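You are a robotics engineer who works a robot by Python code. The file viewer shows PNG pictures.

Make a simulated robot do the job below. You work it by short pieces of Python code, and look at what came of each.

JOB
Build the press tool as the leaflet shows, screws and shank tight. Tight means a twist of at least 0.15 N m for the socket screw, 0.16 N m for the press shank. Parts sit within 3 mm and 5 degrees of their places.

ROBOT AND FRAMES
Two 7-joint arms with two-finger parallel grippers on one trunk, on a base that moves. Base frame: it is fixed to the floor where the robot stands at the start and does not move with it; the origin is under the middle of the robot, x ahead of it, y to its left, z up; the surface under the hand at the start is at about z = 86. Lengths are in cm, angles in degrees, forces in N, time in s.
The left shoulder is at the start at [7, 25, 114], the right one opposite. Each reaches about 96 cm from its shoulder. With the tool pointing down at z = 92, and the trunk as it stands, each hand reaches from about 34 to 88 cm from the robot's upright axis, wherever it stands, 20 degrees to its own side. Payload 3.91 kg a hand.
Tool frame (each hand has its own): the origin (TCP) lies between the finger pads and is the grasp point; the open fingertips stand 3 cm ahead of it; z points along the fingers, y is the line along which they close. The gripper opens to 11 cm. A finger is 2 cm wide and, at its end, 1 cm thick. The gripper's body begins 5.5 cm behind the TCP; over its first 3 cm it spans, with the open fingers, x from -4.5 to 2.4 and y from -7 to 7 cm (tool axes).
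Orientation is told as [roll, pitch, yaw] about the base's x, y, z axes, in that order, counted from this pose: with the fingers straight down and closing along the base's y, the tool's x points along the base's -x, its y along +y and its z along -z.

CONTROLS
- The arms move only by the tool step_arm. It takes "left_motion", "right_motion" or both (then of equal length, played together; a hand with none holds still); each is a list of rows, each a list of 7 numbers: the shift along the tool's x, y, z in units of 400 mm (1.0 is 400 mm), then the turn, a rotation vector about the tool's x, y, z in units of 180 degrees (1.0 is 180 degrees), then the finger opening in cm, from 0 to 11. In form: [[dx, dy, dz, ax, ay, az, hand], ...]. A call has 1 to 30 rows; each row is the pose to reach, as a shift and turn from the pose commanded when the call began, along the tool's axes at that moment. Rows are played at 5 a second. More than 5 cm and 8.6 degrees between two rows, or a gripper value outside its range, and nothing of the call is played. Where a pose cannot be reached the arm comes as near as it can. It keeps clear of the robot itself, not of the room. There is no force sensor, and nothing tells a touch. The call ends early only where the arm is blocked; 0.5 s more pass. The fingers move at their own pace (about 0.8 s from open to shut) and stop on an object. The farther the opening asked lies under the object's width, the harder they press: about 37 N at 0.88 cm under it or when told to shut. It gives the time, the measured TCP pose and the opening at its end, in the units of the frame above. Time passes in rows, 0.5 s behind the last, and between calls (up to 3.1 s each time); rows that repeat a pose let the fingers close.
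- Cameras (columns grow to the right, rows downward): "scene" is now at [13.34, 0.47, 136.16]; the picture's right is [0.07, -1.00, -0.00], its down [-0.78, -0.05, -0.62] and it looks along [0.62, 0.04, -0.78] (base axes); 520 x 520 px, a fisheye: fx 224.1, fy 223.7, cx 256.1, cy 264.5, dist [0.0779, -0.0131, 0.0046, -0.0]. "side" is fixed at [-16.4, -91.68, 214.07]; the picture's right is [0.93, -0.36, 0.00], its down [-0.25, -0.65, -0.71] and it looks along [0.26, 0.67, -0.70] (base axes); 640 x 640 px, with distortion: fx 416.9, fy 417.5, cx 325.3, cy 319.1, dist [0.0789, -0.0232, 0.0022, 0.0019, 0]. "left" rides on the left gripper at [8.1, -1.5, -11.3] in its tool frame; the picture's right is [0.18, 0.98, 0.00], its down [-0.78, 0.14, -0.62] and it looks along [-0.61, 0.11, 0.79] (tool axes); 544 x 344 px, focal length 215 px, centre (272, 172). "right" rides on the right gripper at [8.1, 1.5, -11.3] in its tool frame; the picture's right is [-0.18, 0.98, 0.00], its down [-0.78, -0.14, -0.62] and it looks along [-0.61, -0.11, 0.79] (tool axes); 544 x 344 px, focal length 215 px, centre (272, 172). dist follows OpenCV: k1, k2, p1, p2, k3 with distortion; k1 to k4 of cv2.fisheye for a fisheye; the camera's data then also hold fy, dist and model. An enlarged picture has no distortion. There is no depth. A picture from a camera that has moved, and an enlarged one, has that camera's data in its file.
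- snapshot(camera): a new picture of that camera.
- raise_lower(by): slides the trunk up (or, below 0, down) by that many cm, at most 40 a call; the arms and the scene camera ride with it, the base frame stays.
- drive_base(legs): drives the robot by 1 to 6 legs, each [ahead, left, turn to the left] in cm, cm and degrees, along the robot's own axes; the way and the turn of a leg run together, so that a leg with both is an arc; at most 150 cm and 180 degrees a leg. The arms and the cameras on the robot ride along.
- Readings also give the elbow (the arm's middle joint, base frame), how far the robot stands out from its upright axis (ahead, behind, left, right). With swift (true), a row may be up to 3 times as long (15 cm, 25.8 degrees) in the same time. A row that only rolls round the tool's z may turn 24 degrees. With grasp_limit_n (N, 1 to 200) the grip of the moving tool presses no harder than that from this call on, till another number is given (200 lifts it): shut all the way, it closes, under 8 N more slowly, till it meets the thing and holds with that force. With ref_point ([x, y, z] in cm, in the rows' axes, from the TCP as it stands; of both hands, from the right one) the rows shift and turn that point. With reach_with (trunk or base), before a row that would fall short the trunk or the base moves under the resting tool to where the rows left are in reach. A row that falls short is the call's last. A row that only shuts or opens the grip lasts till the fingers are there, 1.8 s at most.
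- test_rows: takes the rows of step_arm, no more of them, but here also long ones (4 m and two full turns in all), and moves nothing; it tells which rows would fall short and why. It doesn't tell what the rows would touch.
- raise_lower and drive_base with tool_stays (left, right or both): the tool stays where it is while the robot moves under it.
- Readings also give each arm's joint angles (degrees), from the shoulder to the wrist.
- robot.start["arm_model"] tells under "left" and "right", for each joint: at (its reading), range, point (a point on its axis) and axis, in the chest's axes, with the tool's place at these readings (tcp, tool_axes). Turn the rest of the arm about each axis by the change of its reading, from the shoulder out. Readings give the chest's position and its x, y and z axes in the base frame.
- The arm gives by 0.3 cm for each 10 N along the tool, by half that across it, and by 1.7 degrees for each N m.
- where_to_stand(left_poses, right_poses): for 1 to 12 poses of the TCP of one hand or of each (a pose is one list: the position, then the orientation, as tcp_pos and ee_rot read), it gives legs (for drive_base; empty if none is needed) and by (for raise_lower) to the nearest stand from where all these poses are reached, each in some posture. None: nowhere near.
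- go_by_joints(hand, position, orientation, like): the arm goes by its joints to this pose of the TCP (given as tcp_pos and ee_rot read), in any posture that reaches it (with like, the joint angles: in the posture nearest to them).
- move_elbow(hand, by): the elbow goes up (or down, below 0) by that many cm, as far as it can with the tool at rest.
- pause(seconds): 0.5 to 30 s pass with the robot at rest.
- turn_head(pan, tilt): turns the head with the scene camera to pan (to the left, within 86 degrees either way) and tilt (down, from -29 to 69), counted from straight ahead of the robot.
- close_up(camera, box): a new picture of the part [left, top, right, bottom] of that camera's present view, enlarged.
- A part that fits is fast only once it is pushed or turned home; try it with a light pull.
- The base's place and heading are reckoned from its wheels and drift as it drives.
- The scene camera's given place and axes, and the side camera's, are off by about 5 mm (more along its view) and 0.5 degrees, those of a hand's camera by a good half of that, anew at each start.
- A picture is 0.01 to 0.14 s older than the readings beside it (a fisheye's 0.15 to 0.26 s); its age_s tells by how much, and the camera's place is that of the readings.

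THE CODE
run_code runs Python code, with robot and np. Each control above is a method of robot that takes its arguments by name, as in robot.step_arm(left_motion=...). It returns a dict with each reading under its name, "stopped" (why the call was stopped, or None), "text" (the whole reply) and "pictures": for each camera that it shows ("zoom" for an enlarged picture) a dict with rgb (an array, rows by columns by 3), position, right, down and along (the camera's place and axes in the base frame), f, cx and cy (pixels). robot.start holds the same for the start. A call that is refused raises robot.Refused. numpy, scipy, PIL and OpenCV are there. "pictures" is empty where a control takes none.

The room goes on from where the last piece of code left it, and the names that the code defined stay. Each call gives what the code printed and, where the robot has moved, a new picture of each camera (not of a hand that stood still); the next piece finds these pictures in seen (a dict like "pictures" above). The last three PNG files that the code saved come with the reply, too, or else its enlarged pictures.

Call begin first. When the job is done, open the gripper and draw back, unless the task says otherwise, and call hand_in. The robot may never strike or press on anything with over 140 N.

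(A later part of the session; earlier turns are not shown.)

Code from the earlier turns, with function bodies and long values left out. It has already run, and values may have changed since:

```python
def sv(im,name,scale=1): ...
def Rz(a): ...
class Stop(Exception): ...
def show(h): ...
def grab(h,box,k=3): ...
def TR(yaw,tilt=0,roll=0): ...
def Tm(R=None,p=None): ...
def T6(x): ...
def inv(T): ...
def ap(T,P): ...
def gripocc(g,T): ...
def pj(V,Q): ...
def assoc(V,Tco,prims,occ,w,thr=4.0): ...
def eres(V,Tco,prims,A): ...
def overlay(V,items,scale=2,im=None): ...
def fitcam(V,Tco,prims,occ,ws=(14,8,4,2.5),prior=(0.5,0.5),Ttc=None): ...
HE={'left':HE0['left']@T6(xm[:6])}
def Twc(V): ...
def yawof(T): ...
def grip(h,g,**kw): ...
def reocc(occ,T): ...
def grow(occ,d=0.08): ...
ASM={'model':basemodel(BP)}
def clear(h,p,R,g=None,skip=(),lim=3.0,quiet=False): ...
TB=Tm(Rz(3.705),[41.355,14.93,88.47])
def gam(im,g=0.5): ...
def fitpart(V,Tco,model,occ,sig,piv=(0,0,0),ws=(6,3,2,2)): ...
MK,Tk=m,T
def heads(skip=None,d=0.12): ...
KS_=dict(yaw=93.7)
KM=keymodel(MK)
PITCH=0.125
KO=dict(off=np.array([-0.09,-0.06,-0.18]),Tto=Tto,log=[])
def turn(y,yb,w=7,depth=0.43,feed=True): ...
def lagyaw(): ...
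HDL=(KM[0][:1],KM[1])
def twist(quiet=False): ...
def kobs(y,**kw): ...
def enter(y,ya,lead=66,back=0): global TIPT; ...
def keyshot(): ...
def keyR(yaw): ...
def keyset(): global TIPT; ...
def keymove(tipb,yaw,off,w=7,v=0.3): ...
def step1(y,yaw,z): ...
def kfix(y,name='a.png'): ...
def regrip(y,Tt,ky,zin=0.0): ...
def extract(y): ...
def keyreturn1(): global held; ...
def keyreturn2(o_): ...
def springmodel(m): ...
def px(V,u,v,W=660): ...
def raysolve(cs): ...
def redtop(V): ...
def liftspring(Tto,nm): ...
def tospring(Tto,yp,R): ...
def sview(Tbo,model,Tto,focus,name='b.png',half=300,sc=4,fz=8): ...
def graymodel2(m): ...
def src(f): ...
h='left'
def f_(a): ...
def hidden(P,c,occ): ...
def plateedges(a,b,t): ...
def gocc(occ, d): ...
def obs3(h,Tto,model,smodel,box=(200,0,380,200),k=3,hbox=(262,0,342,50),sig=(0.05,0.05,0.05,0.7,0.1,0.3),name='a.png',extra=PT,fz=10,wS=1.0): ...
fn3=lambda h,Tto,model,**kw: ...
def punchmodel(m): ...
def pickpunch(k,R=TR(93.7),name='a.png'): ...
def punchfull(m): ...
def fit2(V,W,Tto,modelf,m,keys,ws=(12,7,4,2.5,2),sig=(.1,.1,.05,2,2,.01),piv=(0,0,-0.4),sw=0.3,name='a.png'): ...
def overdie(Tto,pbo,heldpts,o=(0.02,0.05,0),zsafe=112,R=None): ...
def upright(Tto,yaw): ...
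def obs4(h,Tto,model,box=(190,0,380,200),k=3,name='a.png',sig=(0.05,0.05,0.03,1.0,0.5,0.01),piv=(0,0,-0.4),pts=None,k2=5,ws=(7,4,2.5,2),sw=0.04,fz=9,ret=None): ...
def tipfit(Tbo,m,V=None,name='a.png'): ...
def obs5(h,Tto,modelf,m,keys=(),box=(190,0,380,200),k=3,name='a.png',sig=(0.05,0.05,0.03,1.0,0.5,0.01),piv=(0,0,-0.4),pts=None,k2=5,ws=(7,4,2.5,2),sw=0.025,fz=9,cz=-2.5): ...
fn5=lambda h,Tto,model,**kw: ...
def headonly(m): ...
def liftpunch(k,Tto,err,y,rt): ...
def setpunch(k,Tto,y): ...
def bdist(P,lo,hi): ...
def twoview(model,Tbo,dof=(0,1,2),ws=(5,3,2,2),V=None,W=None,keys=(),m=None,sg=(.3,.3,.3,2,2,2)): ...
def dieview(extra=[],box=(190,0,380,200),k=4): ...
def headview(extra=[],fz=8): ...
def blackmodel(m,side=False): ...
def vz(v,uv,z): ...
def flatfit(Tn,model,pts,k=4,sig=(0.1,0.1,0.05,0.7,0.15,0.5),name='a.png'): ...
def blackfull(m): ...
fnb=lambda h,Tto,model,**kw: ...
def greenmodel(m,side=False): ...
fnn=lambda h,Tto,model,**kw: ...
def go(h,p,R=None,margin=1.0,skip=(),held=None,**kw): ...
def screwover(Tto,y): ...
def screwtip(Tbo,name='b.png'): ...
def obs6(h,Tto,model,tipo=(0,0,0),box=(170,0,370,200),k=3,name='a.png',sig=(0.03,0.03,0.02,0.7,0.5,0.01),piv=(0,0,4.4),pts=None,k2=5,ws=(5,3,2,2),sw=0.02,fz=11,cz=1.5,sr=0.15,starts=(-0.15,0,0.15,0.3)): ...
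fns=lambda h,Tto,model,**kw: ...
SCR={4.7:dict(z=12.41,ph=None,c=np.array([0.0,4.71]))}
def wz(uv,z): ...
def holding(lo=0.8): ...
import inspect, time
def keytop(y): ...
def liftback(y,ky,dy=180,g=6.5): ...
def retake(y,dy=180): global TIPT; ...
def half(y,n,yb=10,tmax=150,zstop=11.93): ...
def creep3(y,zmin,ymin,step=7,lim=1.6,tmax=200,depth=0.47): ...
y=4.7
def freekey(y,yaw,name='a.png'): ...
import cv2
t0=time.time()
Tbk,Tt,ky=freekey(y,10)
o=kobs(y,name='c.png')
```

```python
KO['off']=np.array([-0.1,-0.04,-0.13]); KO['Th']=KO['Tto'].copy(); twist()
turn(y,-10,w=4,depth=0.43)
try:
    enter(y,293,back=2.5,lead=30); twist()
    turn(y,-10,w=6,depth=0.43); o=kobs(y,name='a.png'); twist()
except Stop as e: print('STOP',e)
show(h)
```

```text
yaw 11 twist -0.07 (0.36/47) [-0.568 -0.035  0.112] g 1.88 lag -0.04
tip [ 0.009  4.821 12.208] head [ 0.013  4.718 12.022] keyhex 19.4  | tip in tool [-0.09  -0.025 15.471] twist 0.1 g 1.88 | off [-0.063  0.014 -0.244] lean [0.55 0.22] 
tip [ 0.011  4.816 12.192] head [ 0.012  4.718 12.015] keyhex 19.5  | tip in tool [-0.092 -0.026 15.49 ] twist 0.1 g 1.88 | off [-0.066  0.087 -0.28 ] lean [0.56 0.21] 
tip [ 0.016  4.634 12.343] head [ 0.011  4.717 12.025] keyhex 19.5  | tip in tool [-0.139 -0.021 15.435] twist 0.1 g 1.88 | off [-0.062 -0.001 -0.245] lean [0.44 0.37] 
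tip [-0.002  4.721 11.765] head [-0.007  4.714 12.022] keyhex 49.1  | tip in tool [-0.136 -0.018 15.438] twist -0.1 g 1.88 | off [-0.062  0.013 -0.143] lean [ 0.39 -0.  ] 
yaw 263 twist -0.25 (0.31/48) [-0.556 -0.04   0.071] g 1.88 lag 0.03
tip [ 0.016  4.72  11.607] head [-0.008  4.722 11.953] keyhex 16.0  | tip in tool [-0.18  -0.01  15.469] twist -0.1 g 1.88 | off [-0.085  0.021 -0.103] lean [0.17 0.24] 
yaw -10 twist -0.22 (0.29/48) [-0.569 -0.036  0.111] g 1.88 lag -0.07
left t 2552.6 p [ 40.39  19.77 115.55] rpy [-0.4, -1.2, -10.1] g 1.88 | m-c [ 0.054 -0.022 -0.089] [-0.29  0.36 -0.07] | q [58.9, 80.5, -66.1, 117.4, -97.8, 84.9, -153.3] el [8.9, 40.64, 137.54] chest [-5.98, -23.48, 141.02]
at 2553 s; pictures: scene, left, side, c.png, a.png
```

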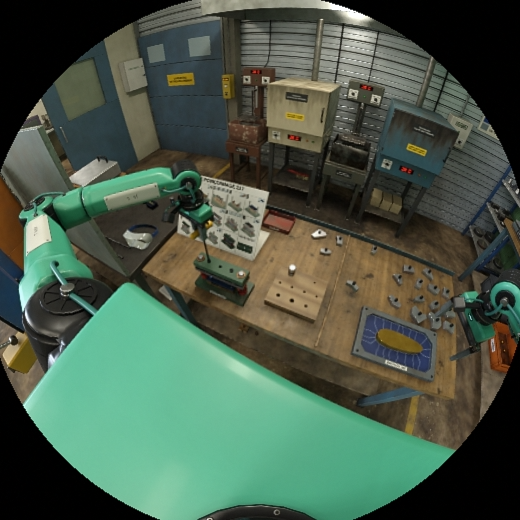

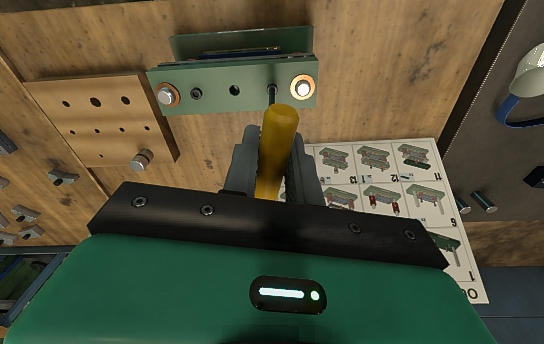

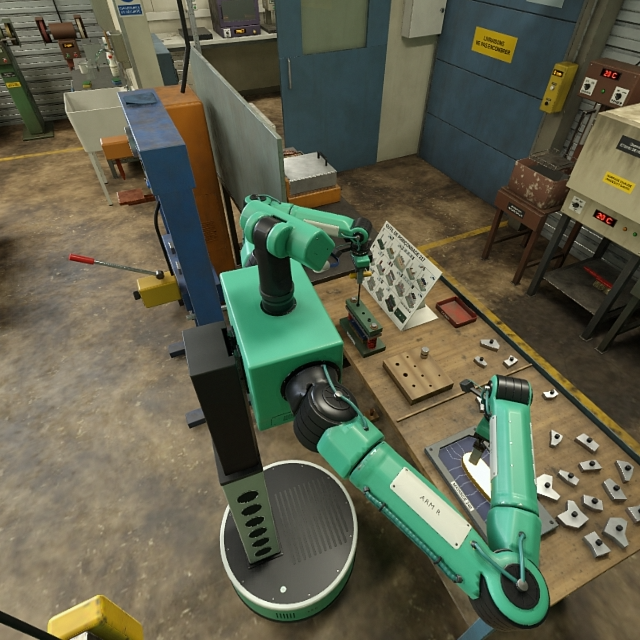

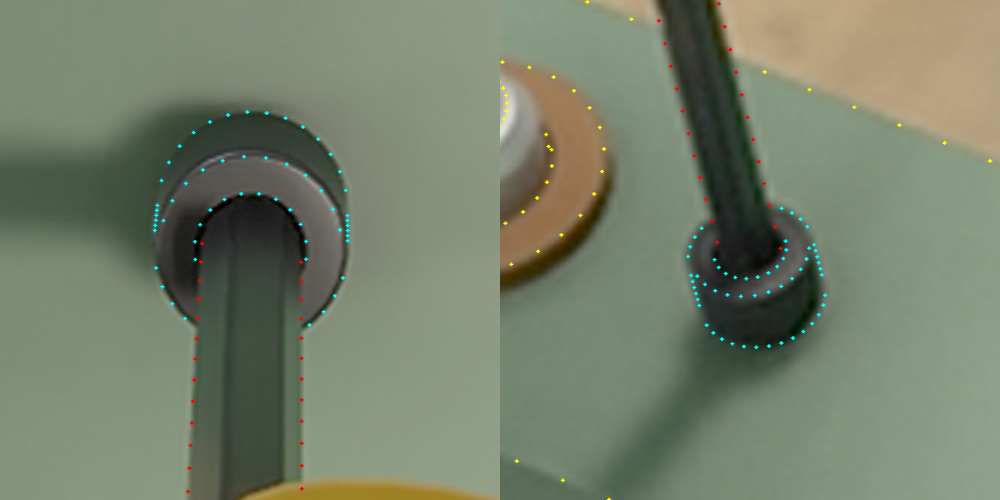

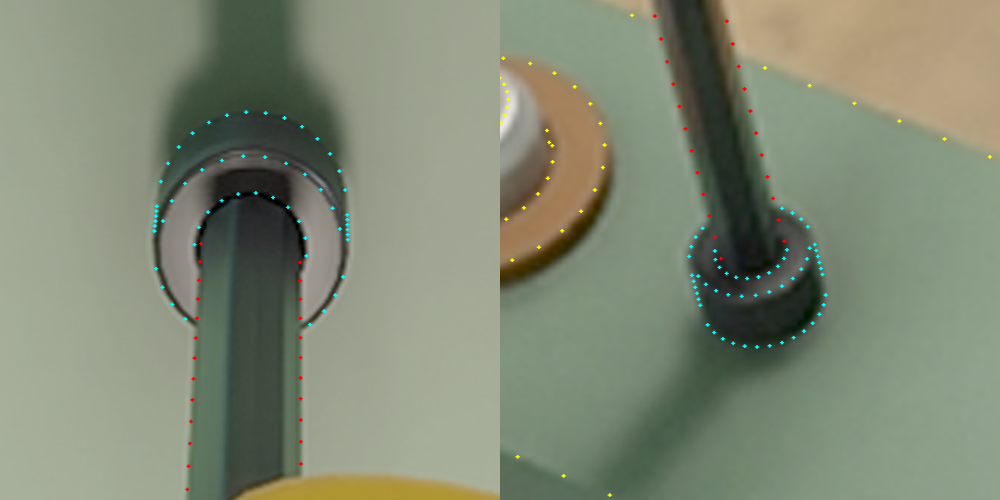

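```python
try:
    enter(y,293,back=2.5,lead=30); twist()
    z0=SCR[y]['z']; y0=KS_['yaw']
    for yb in (170,110,80,50,20,-10):
        keymove([*SCR[y]['c'],z0-0.47-PITCH*(y0-yb)/360],yb,KO['off'],w=6); tw,im=twist()
        if tw>0.5 or lagyaw()>0.7: break
    o=kobs(y,name='a.png')
except Stop as e: print('STOP',e)
show(h)
```

```text
tip [ 0.064  4.756 12.329] head [ 0.015  4.718 11.927] keyhex 19.4  | tip in tool [-0.109 -0.02  15.44 ] twist 0.0 g 1.88 | off [ 0.015  0.03  -0.164] lean [0.36 0.19] 
tip [-0.001  4.718 11.627] head [-0.004  4.72  11.926] keyhex 49.3  | tip in tool [-0.138  0.014 15.457] twist -0.2 g 1.88 | off [-0.039  0.055 -0.122] lean [0.03 0.36] 
yaw 263 twist -0.32 (0.33/48) [-0.555 -0.042  0.07 ] g 1.88 lag 0.24
yaw 170 twist -0.36 (0.32/48) [-0.57  -0.037  0.118] g 1.88 lag 0.05
yaw 110 twist -0.29 (0.50/47) [-0.549 -0.044  0.062] g 1.88 lag -0.05
yaw 80 twist -0.27 (0.34/47) [-0.574 -0.029  0.124] g 1.88 lag 0.05
yaw 50 twist -0.10 (0.27/48) [-0.562 -0.027  0.125] g 1.88 lag 0.25
yaw 20 twist -0.18 (0.37/48) [-0.564 -0.031  0.114] g 1.88 lag 0.24
yaw -10 twist -0.25 (0.26/47) [-0.569 -0.035  0.111] g 1.88 lag -0.06
tip [-0.006  4.721 11.419] head [-0.011  4.722 11.848] keyhex 16.0  | tip in tool [-0.186 -0.052 15.474] twist -0.1 g 1.88 | off [-0.09   0.072 -0.107] lean [0.09 0.38] 
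left t 2585.8 p [ 40.37  19.8  115.44] rpy [-0.3, -1.3, -10.1] g 1.88 | m-c [ 0.051  0.015 -0.02 ] [-0.21  0.24 -0.06] | q [58.6, 80.7, -65.7, 117.6, -97.8, 84.9, -153.2] el [9.2, 40.31, 137.31] chest [-5.97, -23.48, 140.71]
at 2586 s; pictures: scene, side, c.png, a.png
```

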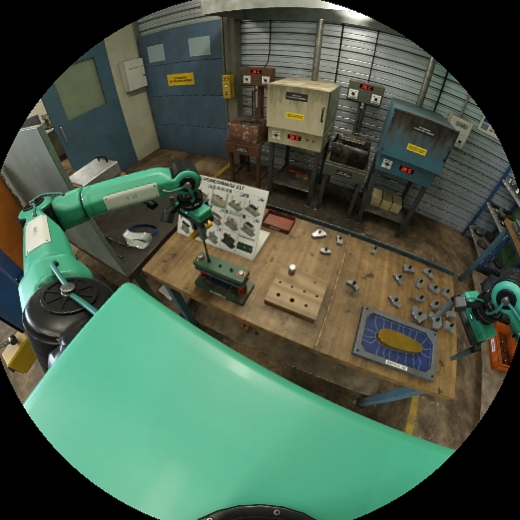

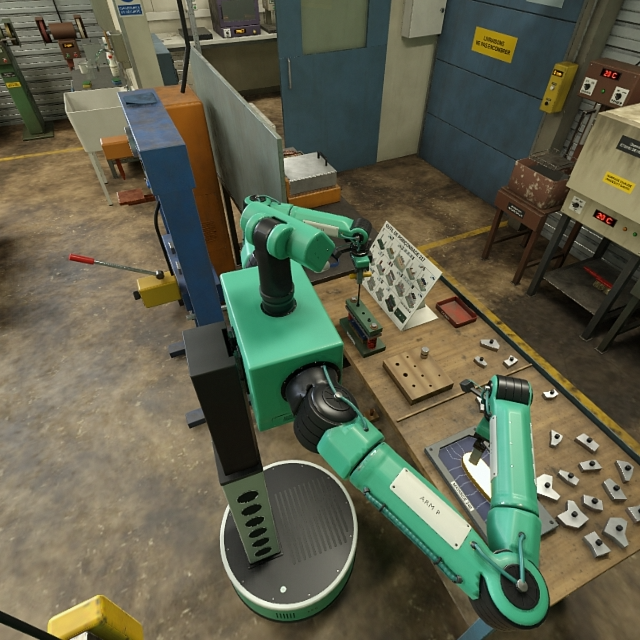

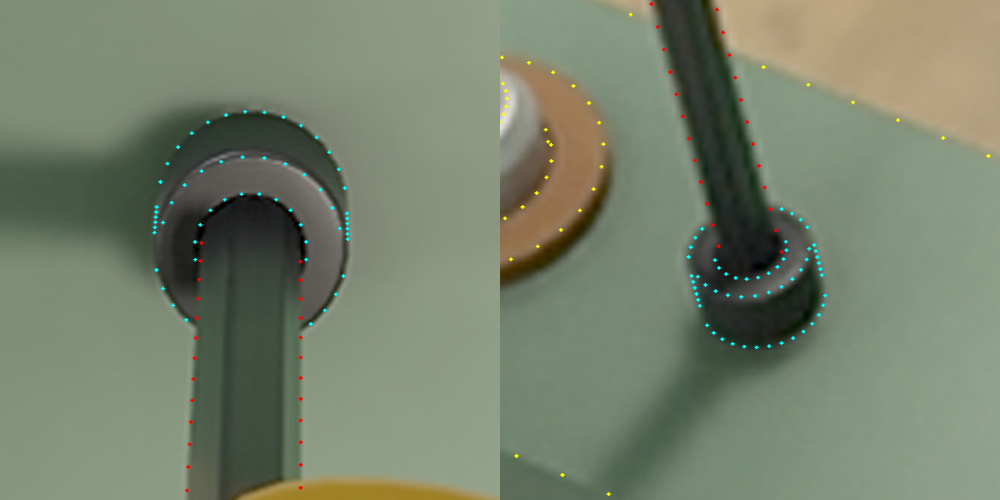

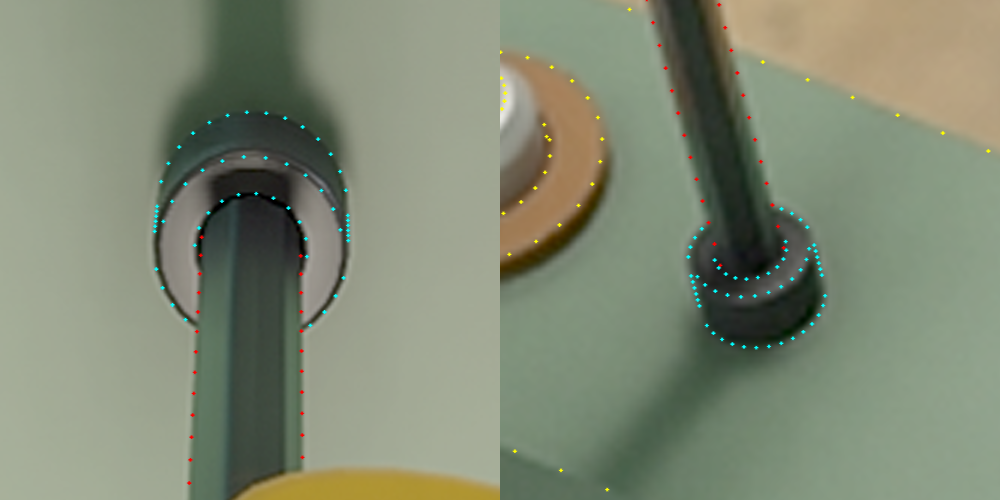

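```python
try:
    enter(y,293,back=2.5,lead=20); twist()
    hit=creep3(y,11.76,-15,step=6,lim=1.2,tmax=200,depth=0.5); print(hit)
except Stop as e: print('STOP',e)
show(h)
```

```text
tip [-0.171  4.706 12.072] head [ 0.008  4.717 11.836] keyhex 19.0  | tip in tool [-0.155 -0.06  15.401] twist -0.0 g 1.88 | off [-0.156  0.056 -0.313] lean [0.55 0.19] 
tip [-0.031  4.734 12.076] head [ 0.007  4.716 11.841] keyhex 19.0  | tip in tool [-0.158 -0.058 15.396] twist 0.0 g 1.88 | off [-0.124  0.056 -0.303] lean [0.52 0.19] 
tip [ 0.015  4.67  11.54 ] head [-0.002  4.721 11.82 ] keyhex 59.4  | tip in tool [-0.228 -0.044 15.463] twist -0.1 g 1.88 | off [-0.103  0.07  -0.164] lean [0.27 0.71] 
yaw 273 twist -0.15 (0.47/48) [-0.569 -0.038  0.108] g 1.88 lag 0.24
[(267, -0.26, 1.88, 0.1), (261, -0.35, 1.88, 0.1), (255, -0.37, 1.88, 0.1), (249, -0.41, 1.88, 0.0), (243, -0.4, 1.88, 0.0), (237, -0.52, 1.88, 0.0), (231, -0.49, 1.88, 0.2), (225, -0.27, 1.88, 0.2), (219, -0.16, 1.88, 0.0), (213, -0.16, 1.88, -0.1), (207, -0.1, 1.88, 0.2), (201, 0.1, 1.88, 0.2), (195, -0.06, 1.88, 0.1), (189, -0.45, 1.88, -0.0), (183, -0.37, 1.88, 0.1), (177, -0.33, 1.88, 0.0), (171, -0.3, 1.88, 0.1), (165, -0.2, 1.88, 0.0), (159, -0.2, 1.88, -0.1), (153, -0.18, 1.88, 0.1), (147, -0.23, 1.88, -0.1), (141, -0.15, 1.88, 0.1), (135, -0.15, 1.88, -0.1), (129, 0.08, 1.88, 0.4), (123, -0.03, 1.88, 0.1), (117, 0.02, 1.88, -0.0), (111, 0.03, 1.88, -0.1), (105, 0.15, 1.88, 0.0), (99, 0.36, 1.88, 0.5), (95, 0.08, 1.88, 0.2), (89, 0.17, 1.88, 0.1), (83, 0.06, 1.88, 0.1), (77, 0.11, 1.88, 0.2), (71, 0.16, 1.88, 0.1), (65, 0.11, 1.88, 0.1), (59, 0.19, 1.88, 0.3), (53, 0.15, 1.88, 0.0), (47, 0.26, 1.88, 0.2), (41, 0.32, 1.88, 0.4), (35, 0.24, 1.88, 0.4), (29, 0.45, 1.88, 0.4), (25, 0.5, 1.88, 0.7)]
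False
left t 2629.4 p [ 40.34  19.44 115.36] rpy [-0.4, -1.1, 25.7] g 1.88 | m-c [-0.039 -0.026 -0.044] [-0.49  0.21  0.74] | q [57.7, 79.9, -65.0, 118.0, -99.0, 85.6, -116.4] el [9.43, 40.62, 136.82] chest [-6.01, -23.55, 140.96]
at 2629 s; pictures: scene, left, side, c.png, a.png
```

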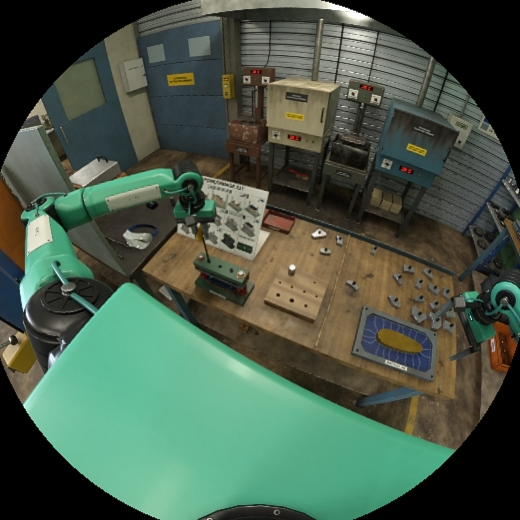

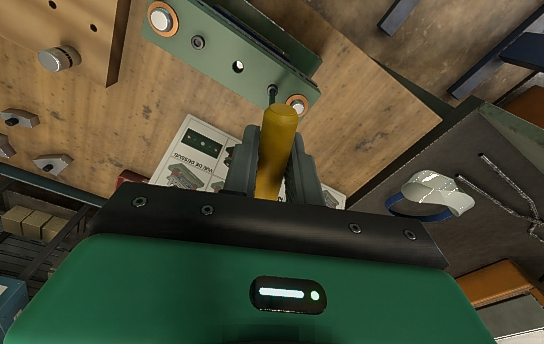

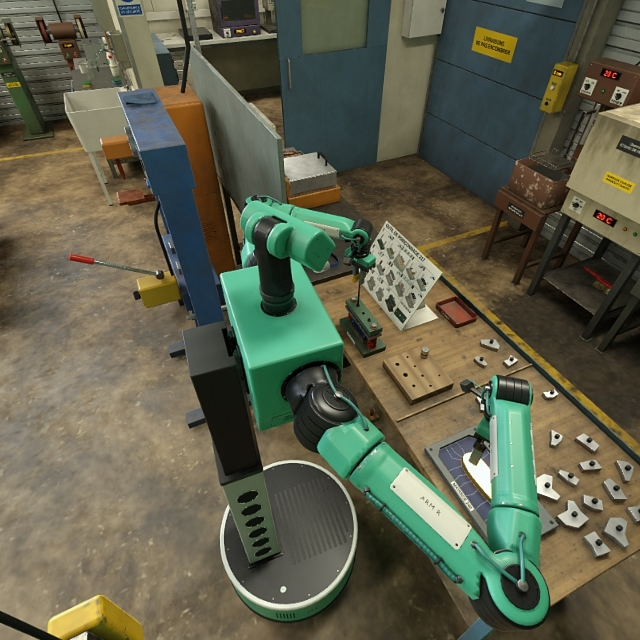

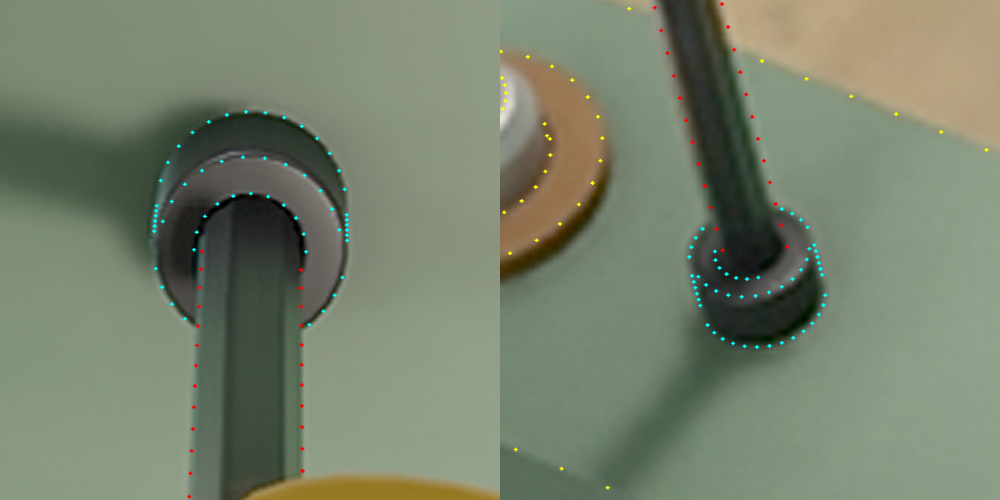

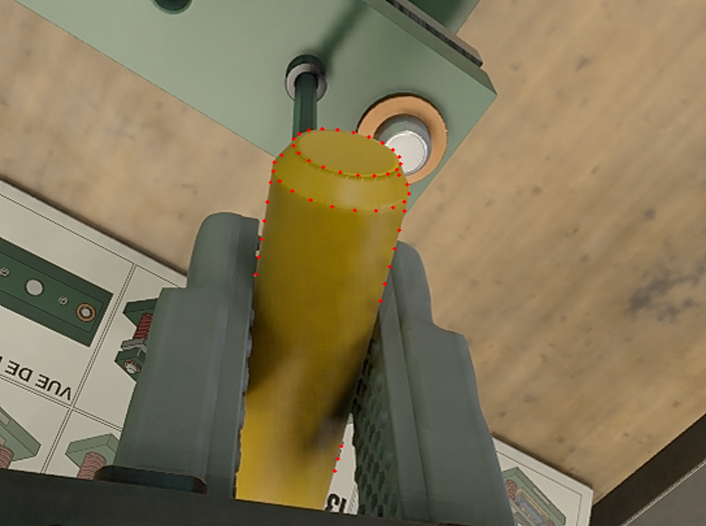

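```python
log=[]
while KS_['yaw']>-17:
    g,lag=step1(y,KS_['yaw']-3,11.76-0.5); tw,im=twist(True); log.append((round(KS_['yaw']),round(float(tw),2),g,round(float(lag),1)))
    if tw>1.8: break
print(log); sv(im,'a.png'); show(h)
```

```text
[(22, 0.35, 1.88, 0.7), (19, 0.4, 1.88, 0.5), (16, 0.45, 1.88, 0.7), (13, 0.5, 1.88, 0.6), (10, 0.51, 1.88, 0.5), (7, 1.28, 1.93, 0.9), (4, 3.37, 1.98, 1.6)]
left t 2633.0 p [ 40.4   19.52 115.32] rpy [-0.2, -1.0, 5.6] g 1.98 | m-c [ 0.046 -0.151 -0.084] [-0.19  0.49  1.64] | q [57.4, 80.2, -64.7, 117.7, -98.5, 85.3, -137.3] el [9.03, 40.33, 137.2] chest [-6.12, -23.49, 140.98]
at 2633 s; pictures: scene, left, side, a.png
```

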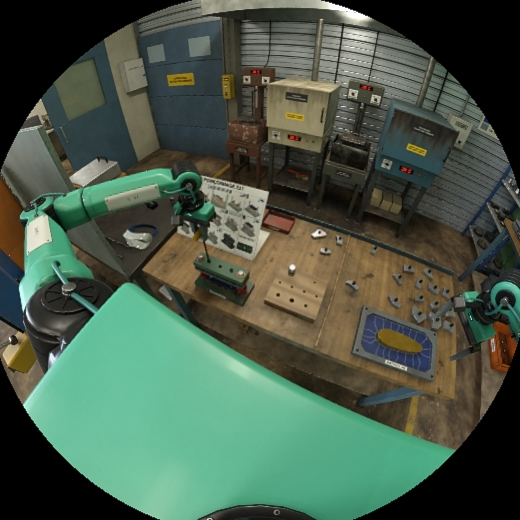

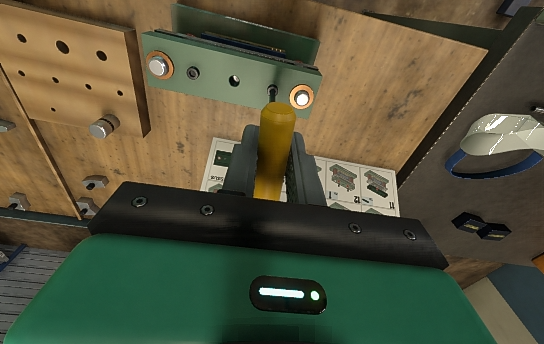

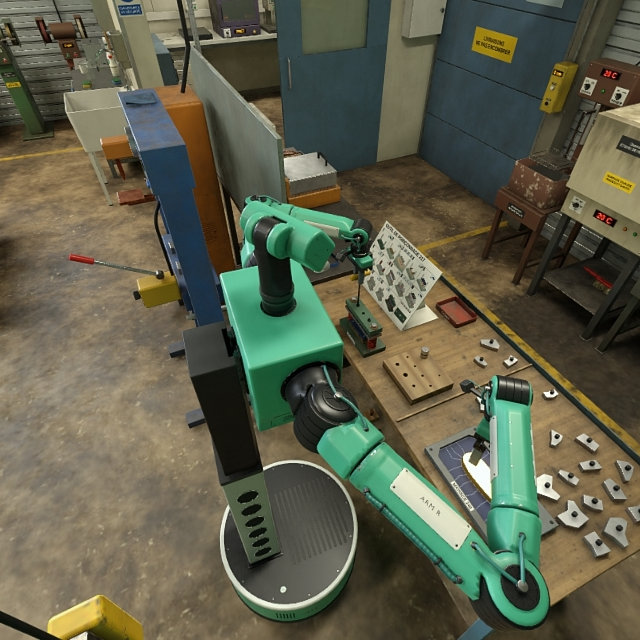

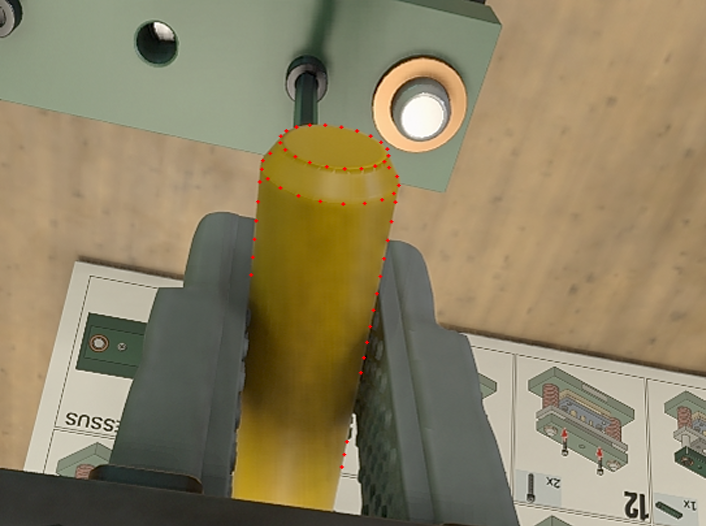

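```python
for yb in (8,11.5):
    keymove([*SCR[y]['c'],11.76-0.47],yb,KO['off'],w=2); twist()
SCR[y]['z']=11.8
o=kobs(y,name='c.png'); print(o['head'])
z=SCR[y]['z']; z0=twist(True)
for dz in (-0.1,0.4,1.5):
    keymove([*SCR[y]['c'],z+dz],KS_['yaw'],KO['off'],v=0.12 if dz<1 else 0.3); twist()
o=kobs(y,name='a.png'); show(h)
```

```text
yaw 8 twist 1.31 (0.41/49) [-0.476 -0.018  0.109] g 1.9 lag 0.33
yaw 12 twist 0.23 (0.38/50) [-0.471 -0.03   0.101] g 1.88 lag -0.37
tip [-0.053  4.72  11.354] head [-0.022  4.731 11.806] keyhex 37.7  | tip in tool [-0.096  0.014 15.504] twist 0.4 g 1.88 | off [-0.092 -0.011 -0.114] lean [0.27 0.47] 
tip [-0.059  4.718 11.365] head [-0.021  4.73  11.803] keyhex 37.8  | tip in tool [-0.089  0.012 15.491] twist 0.4 g 1.88 | off [-0.092 -0.011 -0.115] lean [0.27 0.46] 
[-0.021  4.73  11.803]
yaw 12 twist 0.15 (0.37/50) [-0.474 -0.031  0.104] g 1.88 lag -0.27
yaw 12 twist 0.13 (0.36/50) [-0.475 -0.031  0.108] g 1.88 lag -0.27
yaw 12 twist 0.16 (0.35/49) [-0.475 -0.029  0.107] g 1.88 lag -0.27
tip [-0.078  4.643 13.518] head [-0.02   4.731 11.781] keyhex 37.6  | tip in tool [-0.121  0.02  15.433] twist 0.2 g 1.88 | off [-0.115 -0.109 -0.036] lean [0.01 0.32] 
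left t 2640.3 p [ 40.31  19.6  117.46] rpy [-0.5, -1.0, 11.2] g 1.88 | m-c [-0.024 -0.005  0.013] [-0.54  0.4  -0.27] | q [59.9, 80.6, -64.6, 118.3, -96.9, 87.2, -131.5] el [8.9, 40.47, 137.61] chest [-6.04, -23.43, 141.28]
at 2640 s; pictures: scene, left, side, c.png, a.png
```

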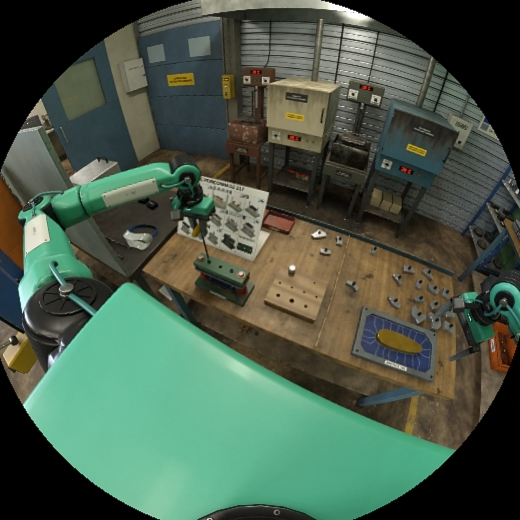

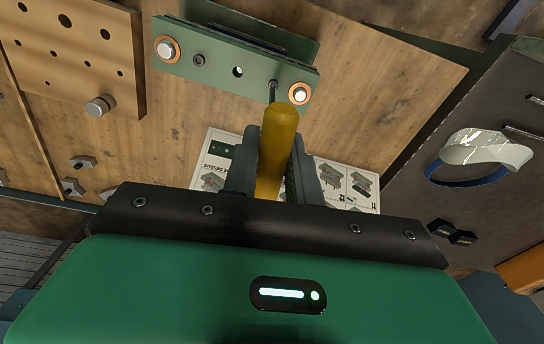

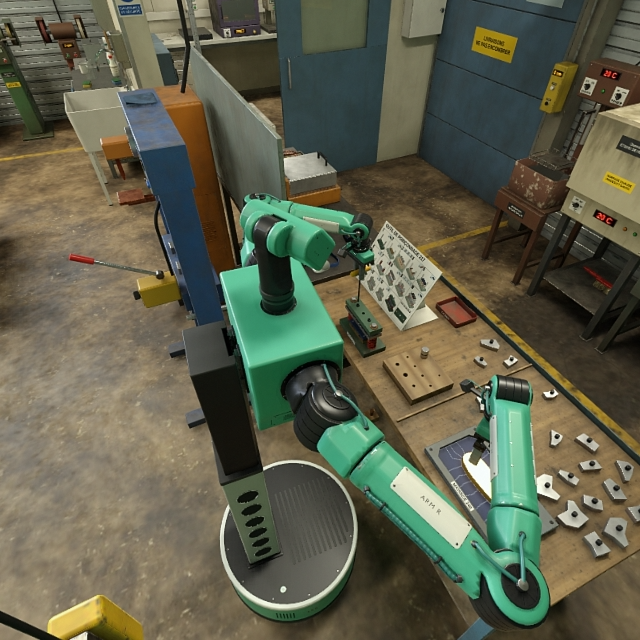

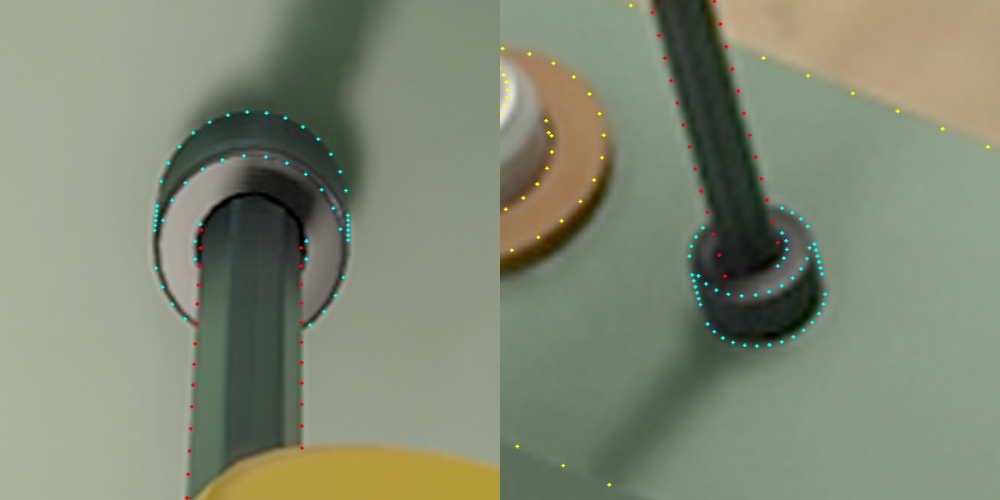

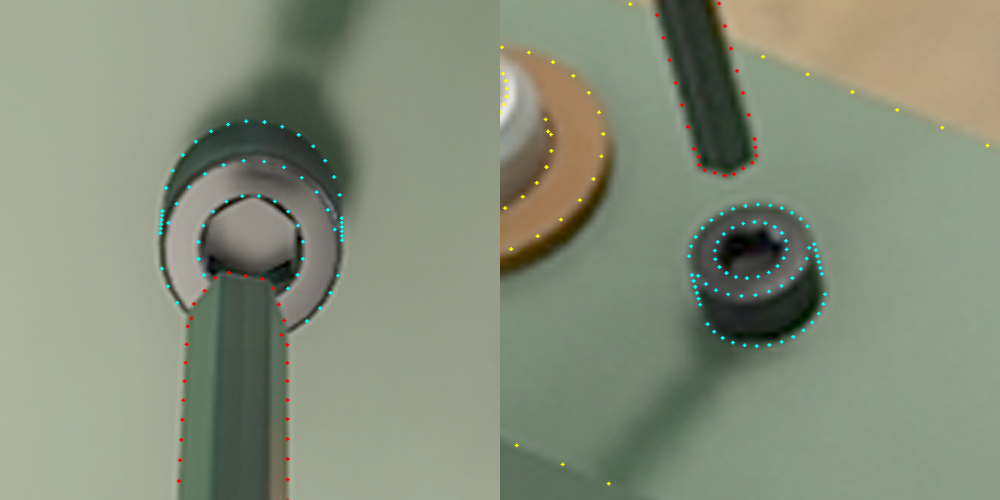

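```python
SCR[4.7]['z']=11.79; y=-4.7; SCR[y]['z']=11.8; SCR[y]['c']=np.array([0.0,-4.685]); TIPT=o['tipt'].copy(); keyset()
keymove([*SCR[y]['c'],13.5],22,KO['off'],v=1.0); keymove([*SCR[y]['c'],12.3],22,KO['off'],v=0.2)
o=kobs(y,name='a.png',hexa=True); show(h)
```

```text
tip [ 0.033 -4.811 12.573] head [-0.021 -4.667 11.799] keyhex 48.2 hex 14.3/13/0.07 | tip in tool [-0.123  0.017 15.426] twist 0.3 g 1.88 | off [-0.075 -0.071 -0.022] lean [0.16 0.54] 
left t 2645.5 p [ 41.1   10.19 116.47] rpy [-0.6, -0.9, 21.7] g 1.88 | m-c [-0.005  0.076 -0.014] [-0.5   0.16 -0.11] | q [63.1, 69.2, -67.5, 122.1, -100.1, 91.6, -106.8] el [15.87, 37.93, 134.39] chest [-5.96, -23.51, 140.87]
at 2646 s; pictures: scene, left, side, a.png
```

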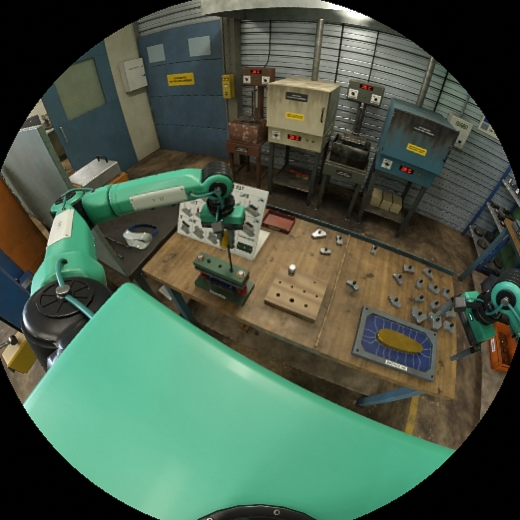

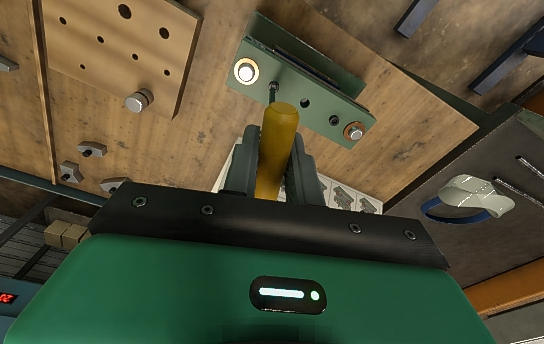

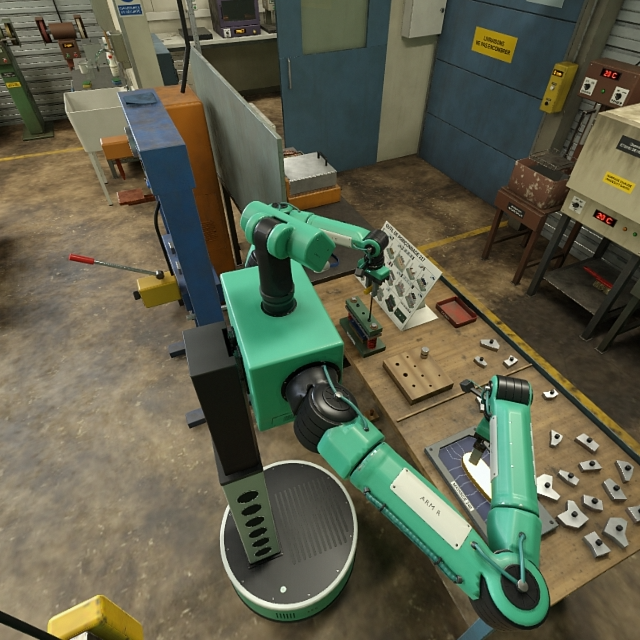

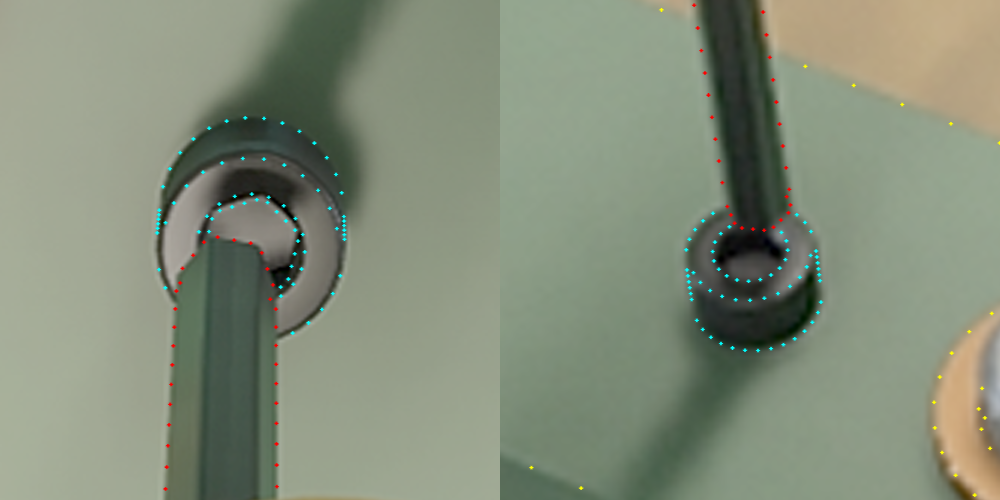

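```python
SCR[y]['c']=np.array([-0.015,-4.675]); c=SCR[y]['c']; z=11.8; KO['off']=o['off'].copy(); ya=13
keymove([*c,z+0.3],ya,KO['off'],v=0.1,w=4)
for i in range(4):
    o=kobs(y,name=None); TIPT=o['tipt'].copy(); KO['off']=0.4*KO['off']+0.6*o['off']
    if np.hypot(*(o['tip']-o['head'])[:2])<0.07: break
    keymove([*c,z+0.25],ya,KO['off'],v=0.1)
keymove([*c,z-0.4],ya,KO['off'],v=0.1); o=kobs(y,name='a.png'); twist(); show(h)
```

```text
tip [-0.133 -4.568 12.195] head [-0.02  -4.669 11.803] keyhex 39.1  | tip in tool [-0.123  0.019 15.428] twist 0.1 g 1.88 | off [-0.202  0.028  0.068] lean [0.28 0.39] 
tip [-0.007 -4.741 12.123] head [-0.021 -4.668 11.81 ] keyhex 39.1  | tip in tool [-0.119  0.018 15.414] twist 0.1 g 1.88 | off [-0.135 -0.074  0.092] lean [0.25 0.34] 
tip [ 0.006 -4.728 12.01 ] head [-0.021 -4.668 11.808] keyhex 39.0  | tip in tool [-0.114  0.017 15.415] twist 0.0 g 1.88 | off [-0.112 -0.099  0.029] lean [0.28 0.35] 
tip [-0.037 -4.671 11.409] head [-0.02  -4.668 11.8  ] keyhex 39.0  | tip in tool [-0.108  0.02  15.417] twist -0.0 g 1.88 | off [-0.139 -0.078  0.055] lean [0.35 0.27] 
yaw 13 twist -0.07 (0.35/51) [-0.47  -0.036  0.095] g 1.88 lag -0.01
left t 2652.4 p [ 41.1   10.29 115.28] rpy [-0.4, -0.8, 12.8] g 1.88 | m-c [ 0.011 -0.036  0.046] [-0.3   0.38 -0.01] | q [62.0, 69.2, -68.2, 121.8, -101.2, 90.4, -116.0] el [15.66, 38.16, 134.11] chest [-5.96, -23.55, 140.8]
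at 2652 s; pictures: scene, left, side, a.png
```

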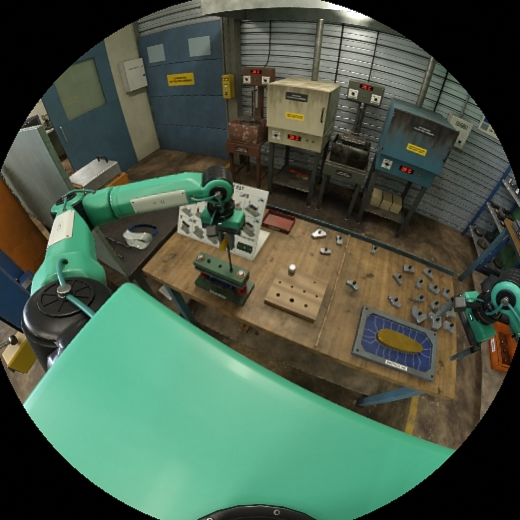

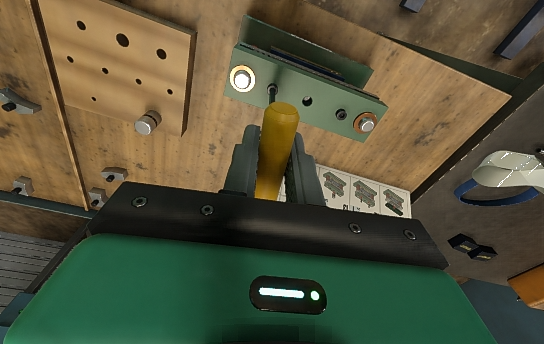

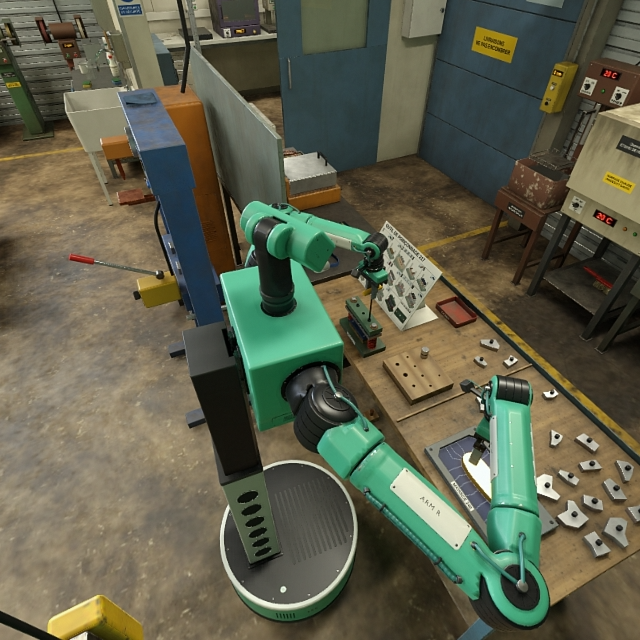

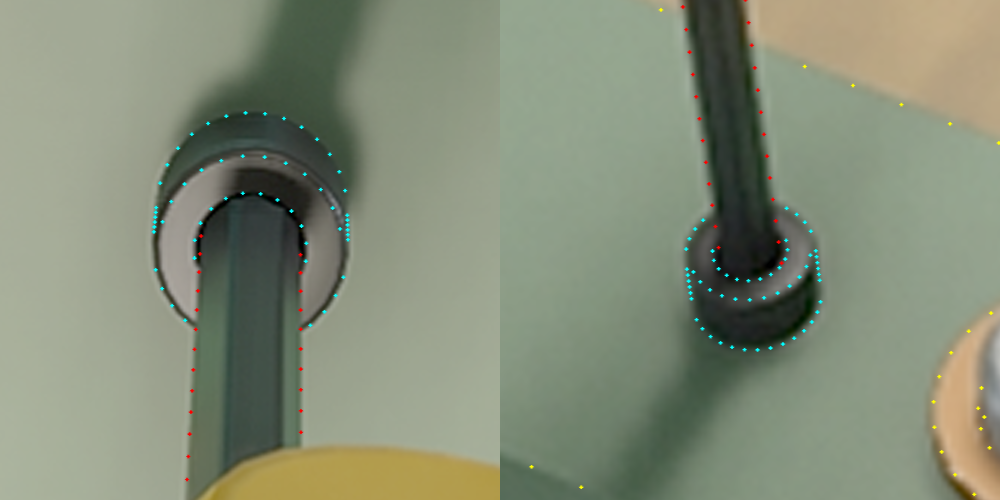

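```python
log=[]
while KS_['yaw']>-35:
    g,lag=step1(y,KS_['yaw']-3,11.8-0.47); tw,im=twist(True); log.append((round(KS_['yaw']),round(float(tw),2),g,round(float(lag),1)))
    if tw>1.4: break
print(log); sv(im,'a.png'); show(h)
```

```text
[(10, 0.16, 1.88, 0.9), (7, 1.53, 1.91, 1.9)]
left t 2653.5 p [ 41.17  10.33 115.2 ] rpy [-0.6, -0.8, 8.7] g 1.91 | m-c [ 0.091 -0.05   0.036] [-0.46  0.38  1.89] | q [62.0, 69.3, -68.2, 121.6, -101.1, 90.1, -120.5] el [15.43, 37.92, 134.18] chest [-6.18, -23.6, 140.91]
at 2653 s; pictures: scene, left, side, a.png
```

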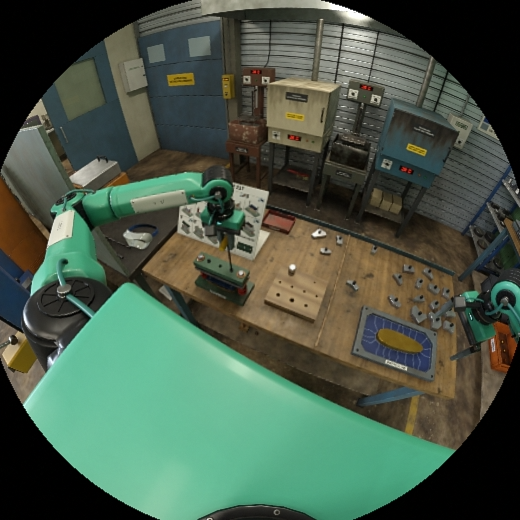

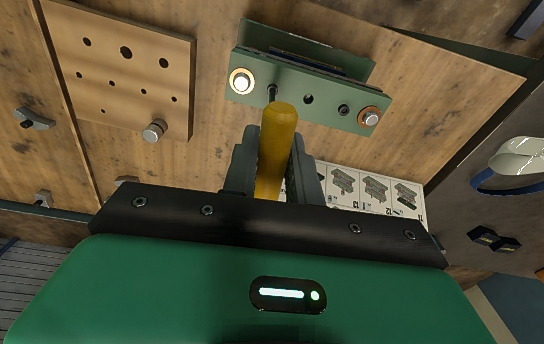

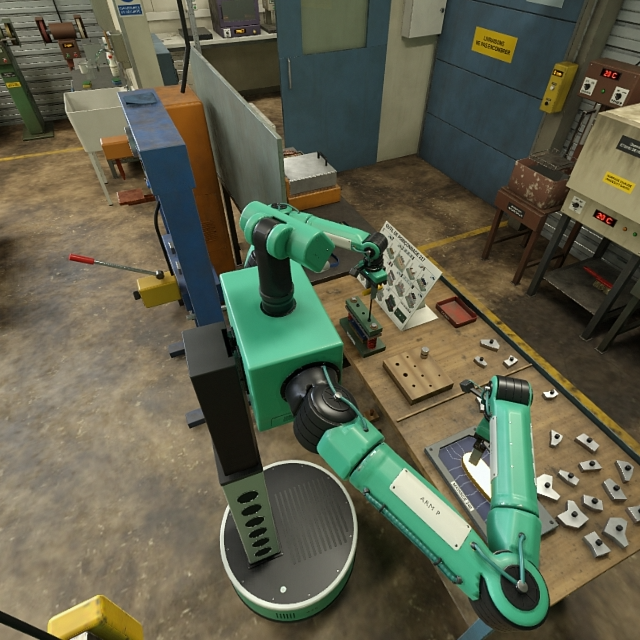

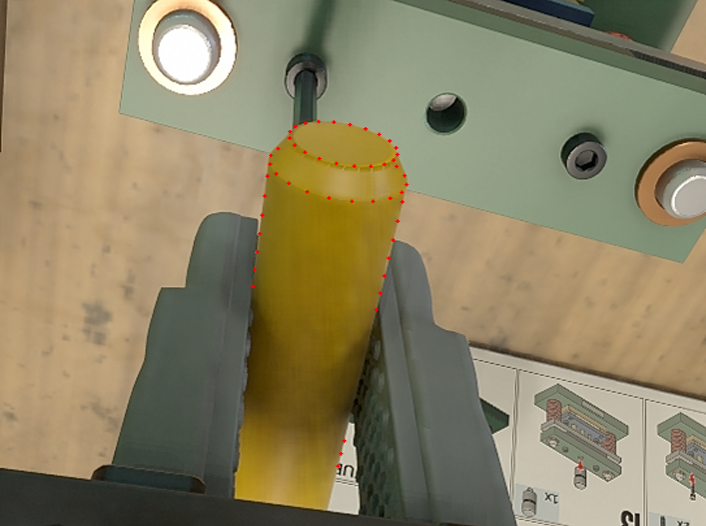

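```python
for yb in (10,12.5):
    keymove([*SCR[y]['c'],11.8-0.45],yb,KO['off'],w=2); twist()
for dz in (-0.1,0.4,1.5):
    keymove([*SCR[y]['c'],11.8+dz],KS_['yaw'],KO['off'],v=0.12 if dz<1 else 0.3); twist()
o=kobs(y,name='a.png'); TIPT=o['tipt'].copy(); keyset(); SCR[y]['z']=11.8; show(h)
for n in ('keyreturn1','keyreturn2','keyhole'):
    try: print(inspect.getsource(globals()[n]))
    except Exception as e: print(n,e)
```

```text
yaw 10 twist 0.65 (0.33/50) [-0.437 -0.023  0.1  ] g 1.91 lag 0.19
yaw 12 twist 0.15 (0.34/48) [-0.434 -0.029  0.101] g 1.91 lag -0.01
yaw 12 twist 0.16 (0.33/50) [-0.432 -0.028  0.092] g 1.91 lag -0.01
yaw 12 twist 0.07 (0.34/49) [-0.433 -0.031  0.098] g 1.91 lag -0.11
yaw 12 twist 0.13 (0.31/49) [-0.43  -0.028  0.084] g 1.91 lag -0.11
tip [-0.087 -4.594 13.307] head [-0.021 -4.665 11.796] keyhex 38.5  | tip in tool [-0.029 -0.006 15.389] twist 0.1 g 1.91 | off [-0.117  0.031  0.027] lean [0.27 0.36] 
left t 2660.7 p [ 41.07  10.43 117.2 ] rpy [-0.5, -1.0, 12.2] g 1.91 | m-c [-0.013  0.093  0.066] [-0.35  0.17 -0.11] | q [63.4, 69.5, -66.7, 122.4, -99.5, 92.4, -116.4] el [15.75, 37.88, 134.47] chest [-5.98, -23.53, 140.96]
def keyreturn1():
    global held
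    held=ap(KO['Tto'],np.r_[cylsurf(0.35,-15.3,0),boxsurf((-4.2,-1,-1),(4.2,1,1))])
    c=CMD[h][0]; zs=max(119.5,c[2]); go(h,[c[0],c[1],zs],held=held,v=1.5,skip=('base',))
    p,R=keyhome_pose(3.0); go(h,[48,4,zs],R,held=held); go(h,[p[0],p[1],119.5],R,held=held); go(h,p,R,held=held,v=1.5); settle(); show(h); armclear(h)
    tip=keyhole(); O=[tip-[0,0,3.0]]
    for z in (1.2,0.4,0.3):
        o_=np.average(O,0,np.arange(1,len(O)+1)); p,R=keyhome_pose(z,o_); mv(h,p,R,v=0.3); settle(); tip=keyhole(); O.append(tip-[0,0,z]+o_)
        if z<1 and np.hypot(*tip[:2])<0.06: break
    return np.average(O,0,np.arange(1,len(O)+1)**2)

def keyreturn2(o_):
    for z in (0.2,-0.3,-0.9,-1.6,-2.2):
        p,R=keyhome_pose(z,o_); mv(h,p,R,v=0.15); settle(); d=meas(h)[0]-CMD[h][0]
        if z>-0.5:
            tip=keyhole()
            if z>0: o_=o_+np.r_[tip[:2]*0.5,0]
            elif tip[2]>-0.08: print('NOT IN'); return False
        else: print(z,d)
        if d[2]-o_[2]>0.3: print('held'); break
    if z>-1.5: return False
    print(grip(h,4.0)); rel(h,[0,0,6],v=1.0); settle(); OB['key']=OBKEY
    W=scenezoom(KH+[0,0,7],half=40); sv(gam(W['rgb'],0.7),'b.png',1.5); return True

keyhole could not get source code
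at 2661 s; pictures: scene, left, side, a.png
```

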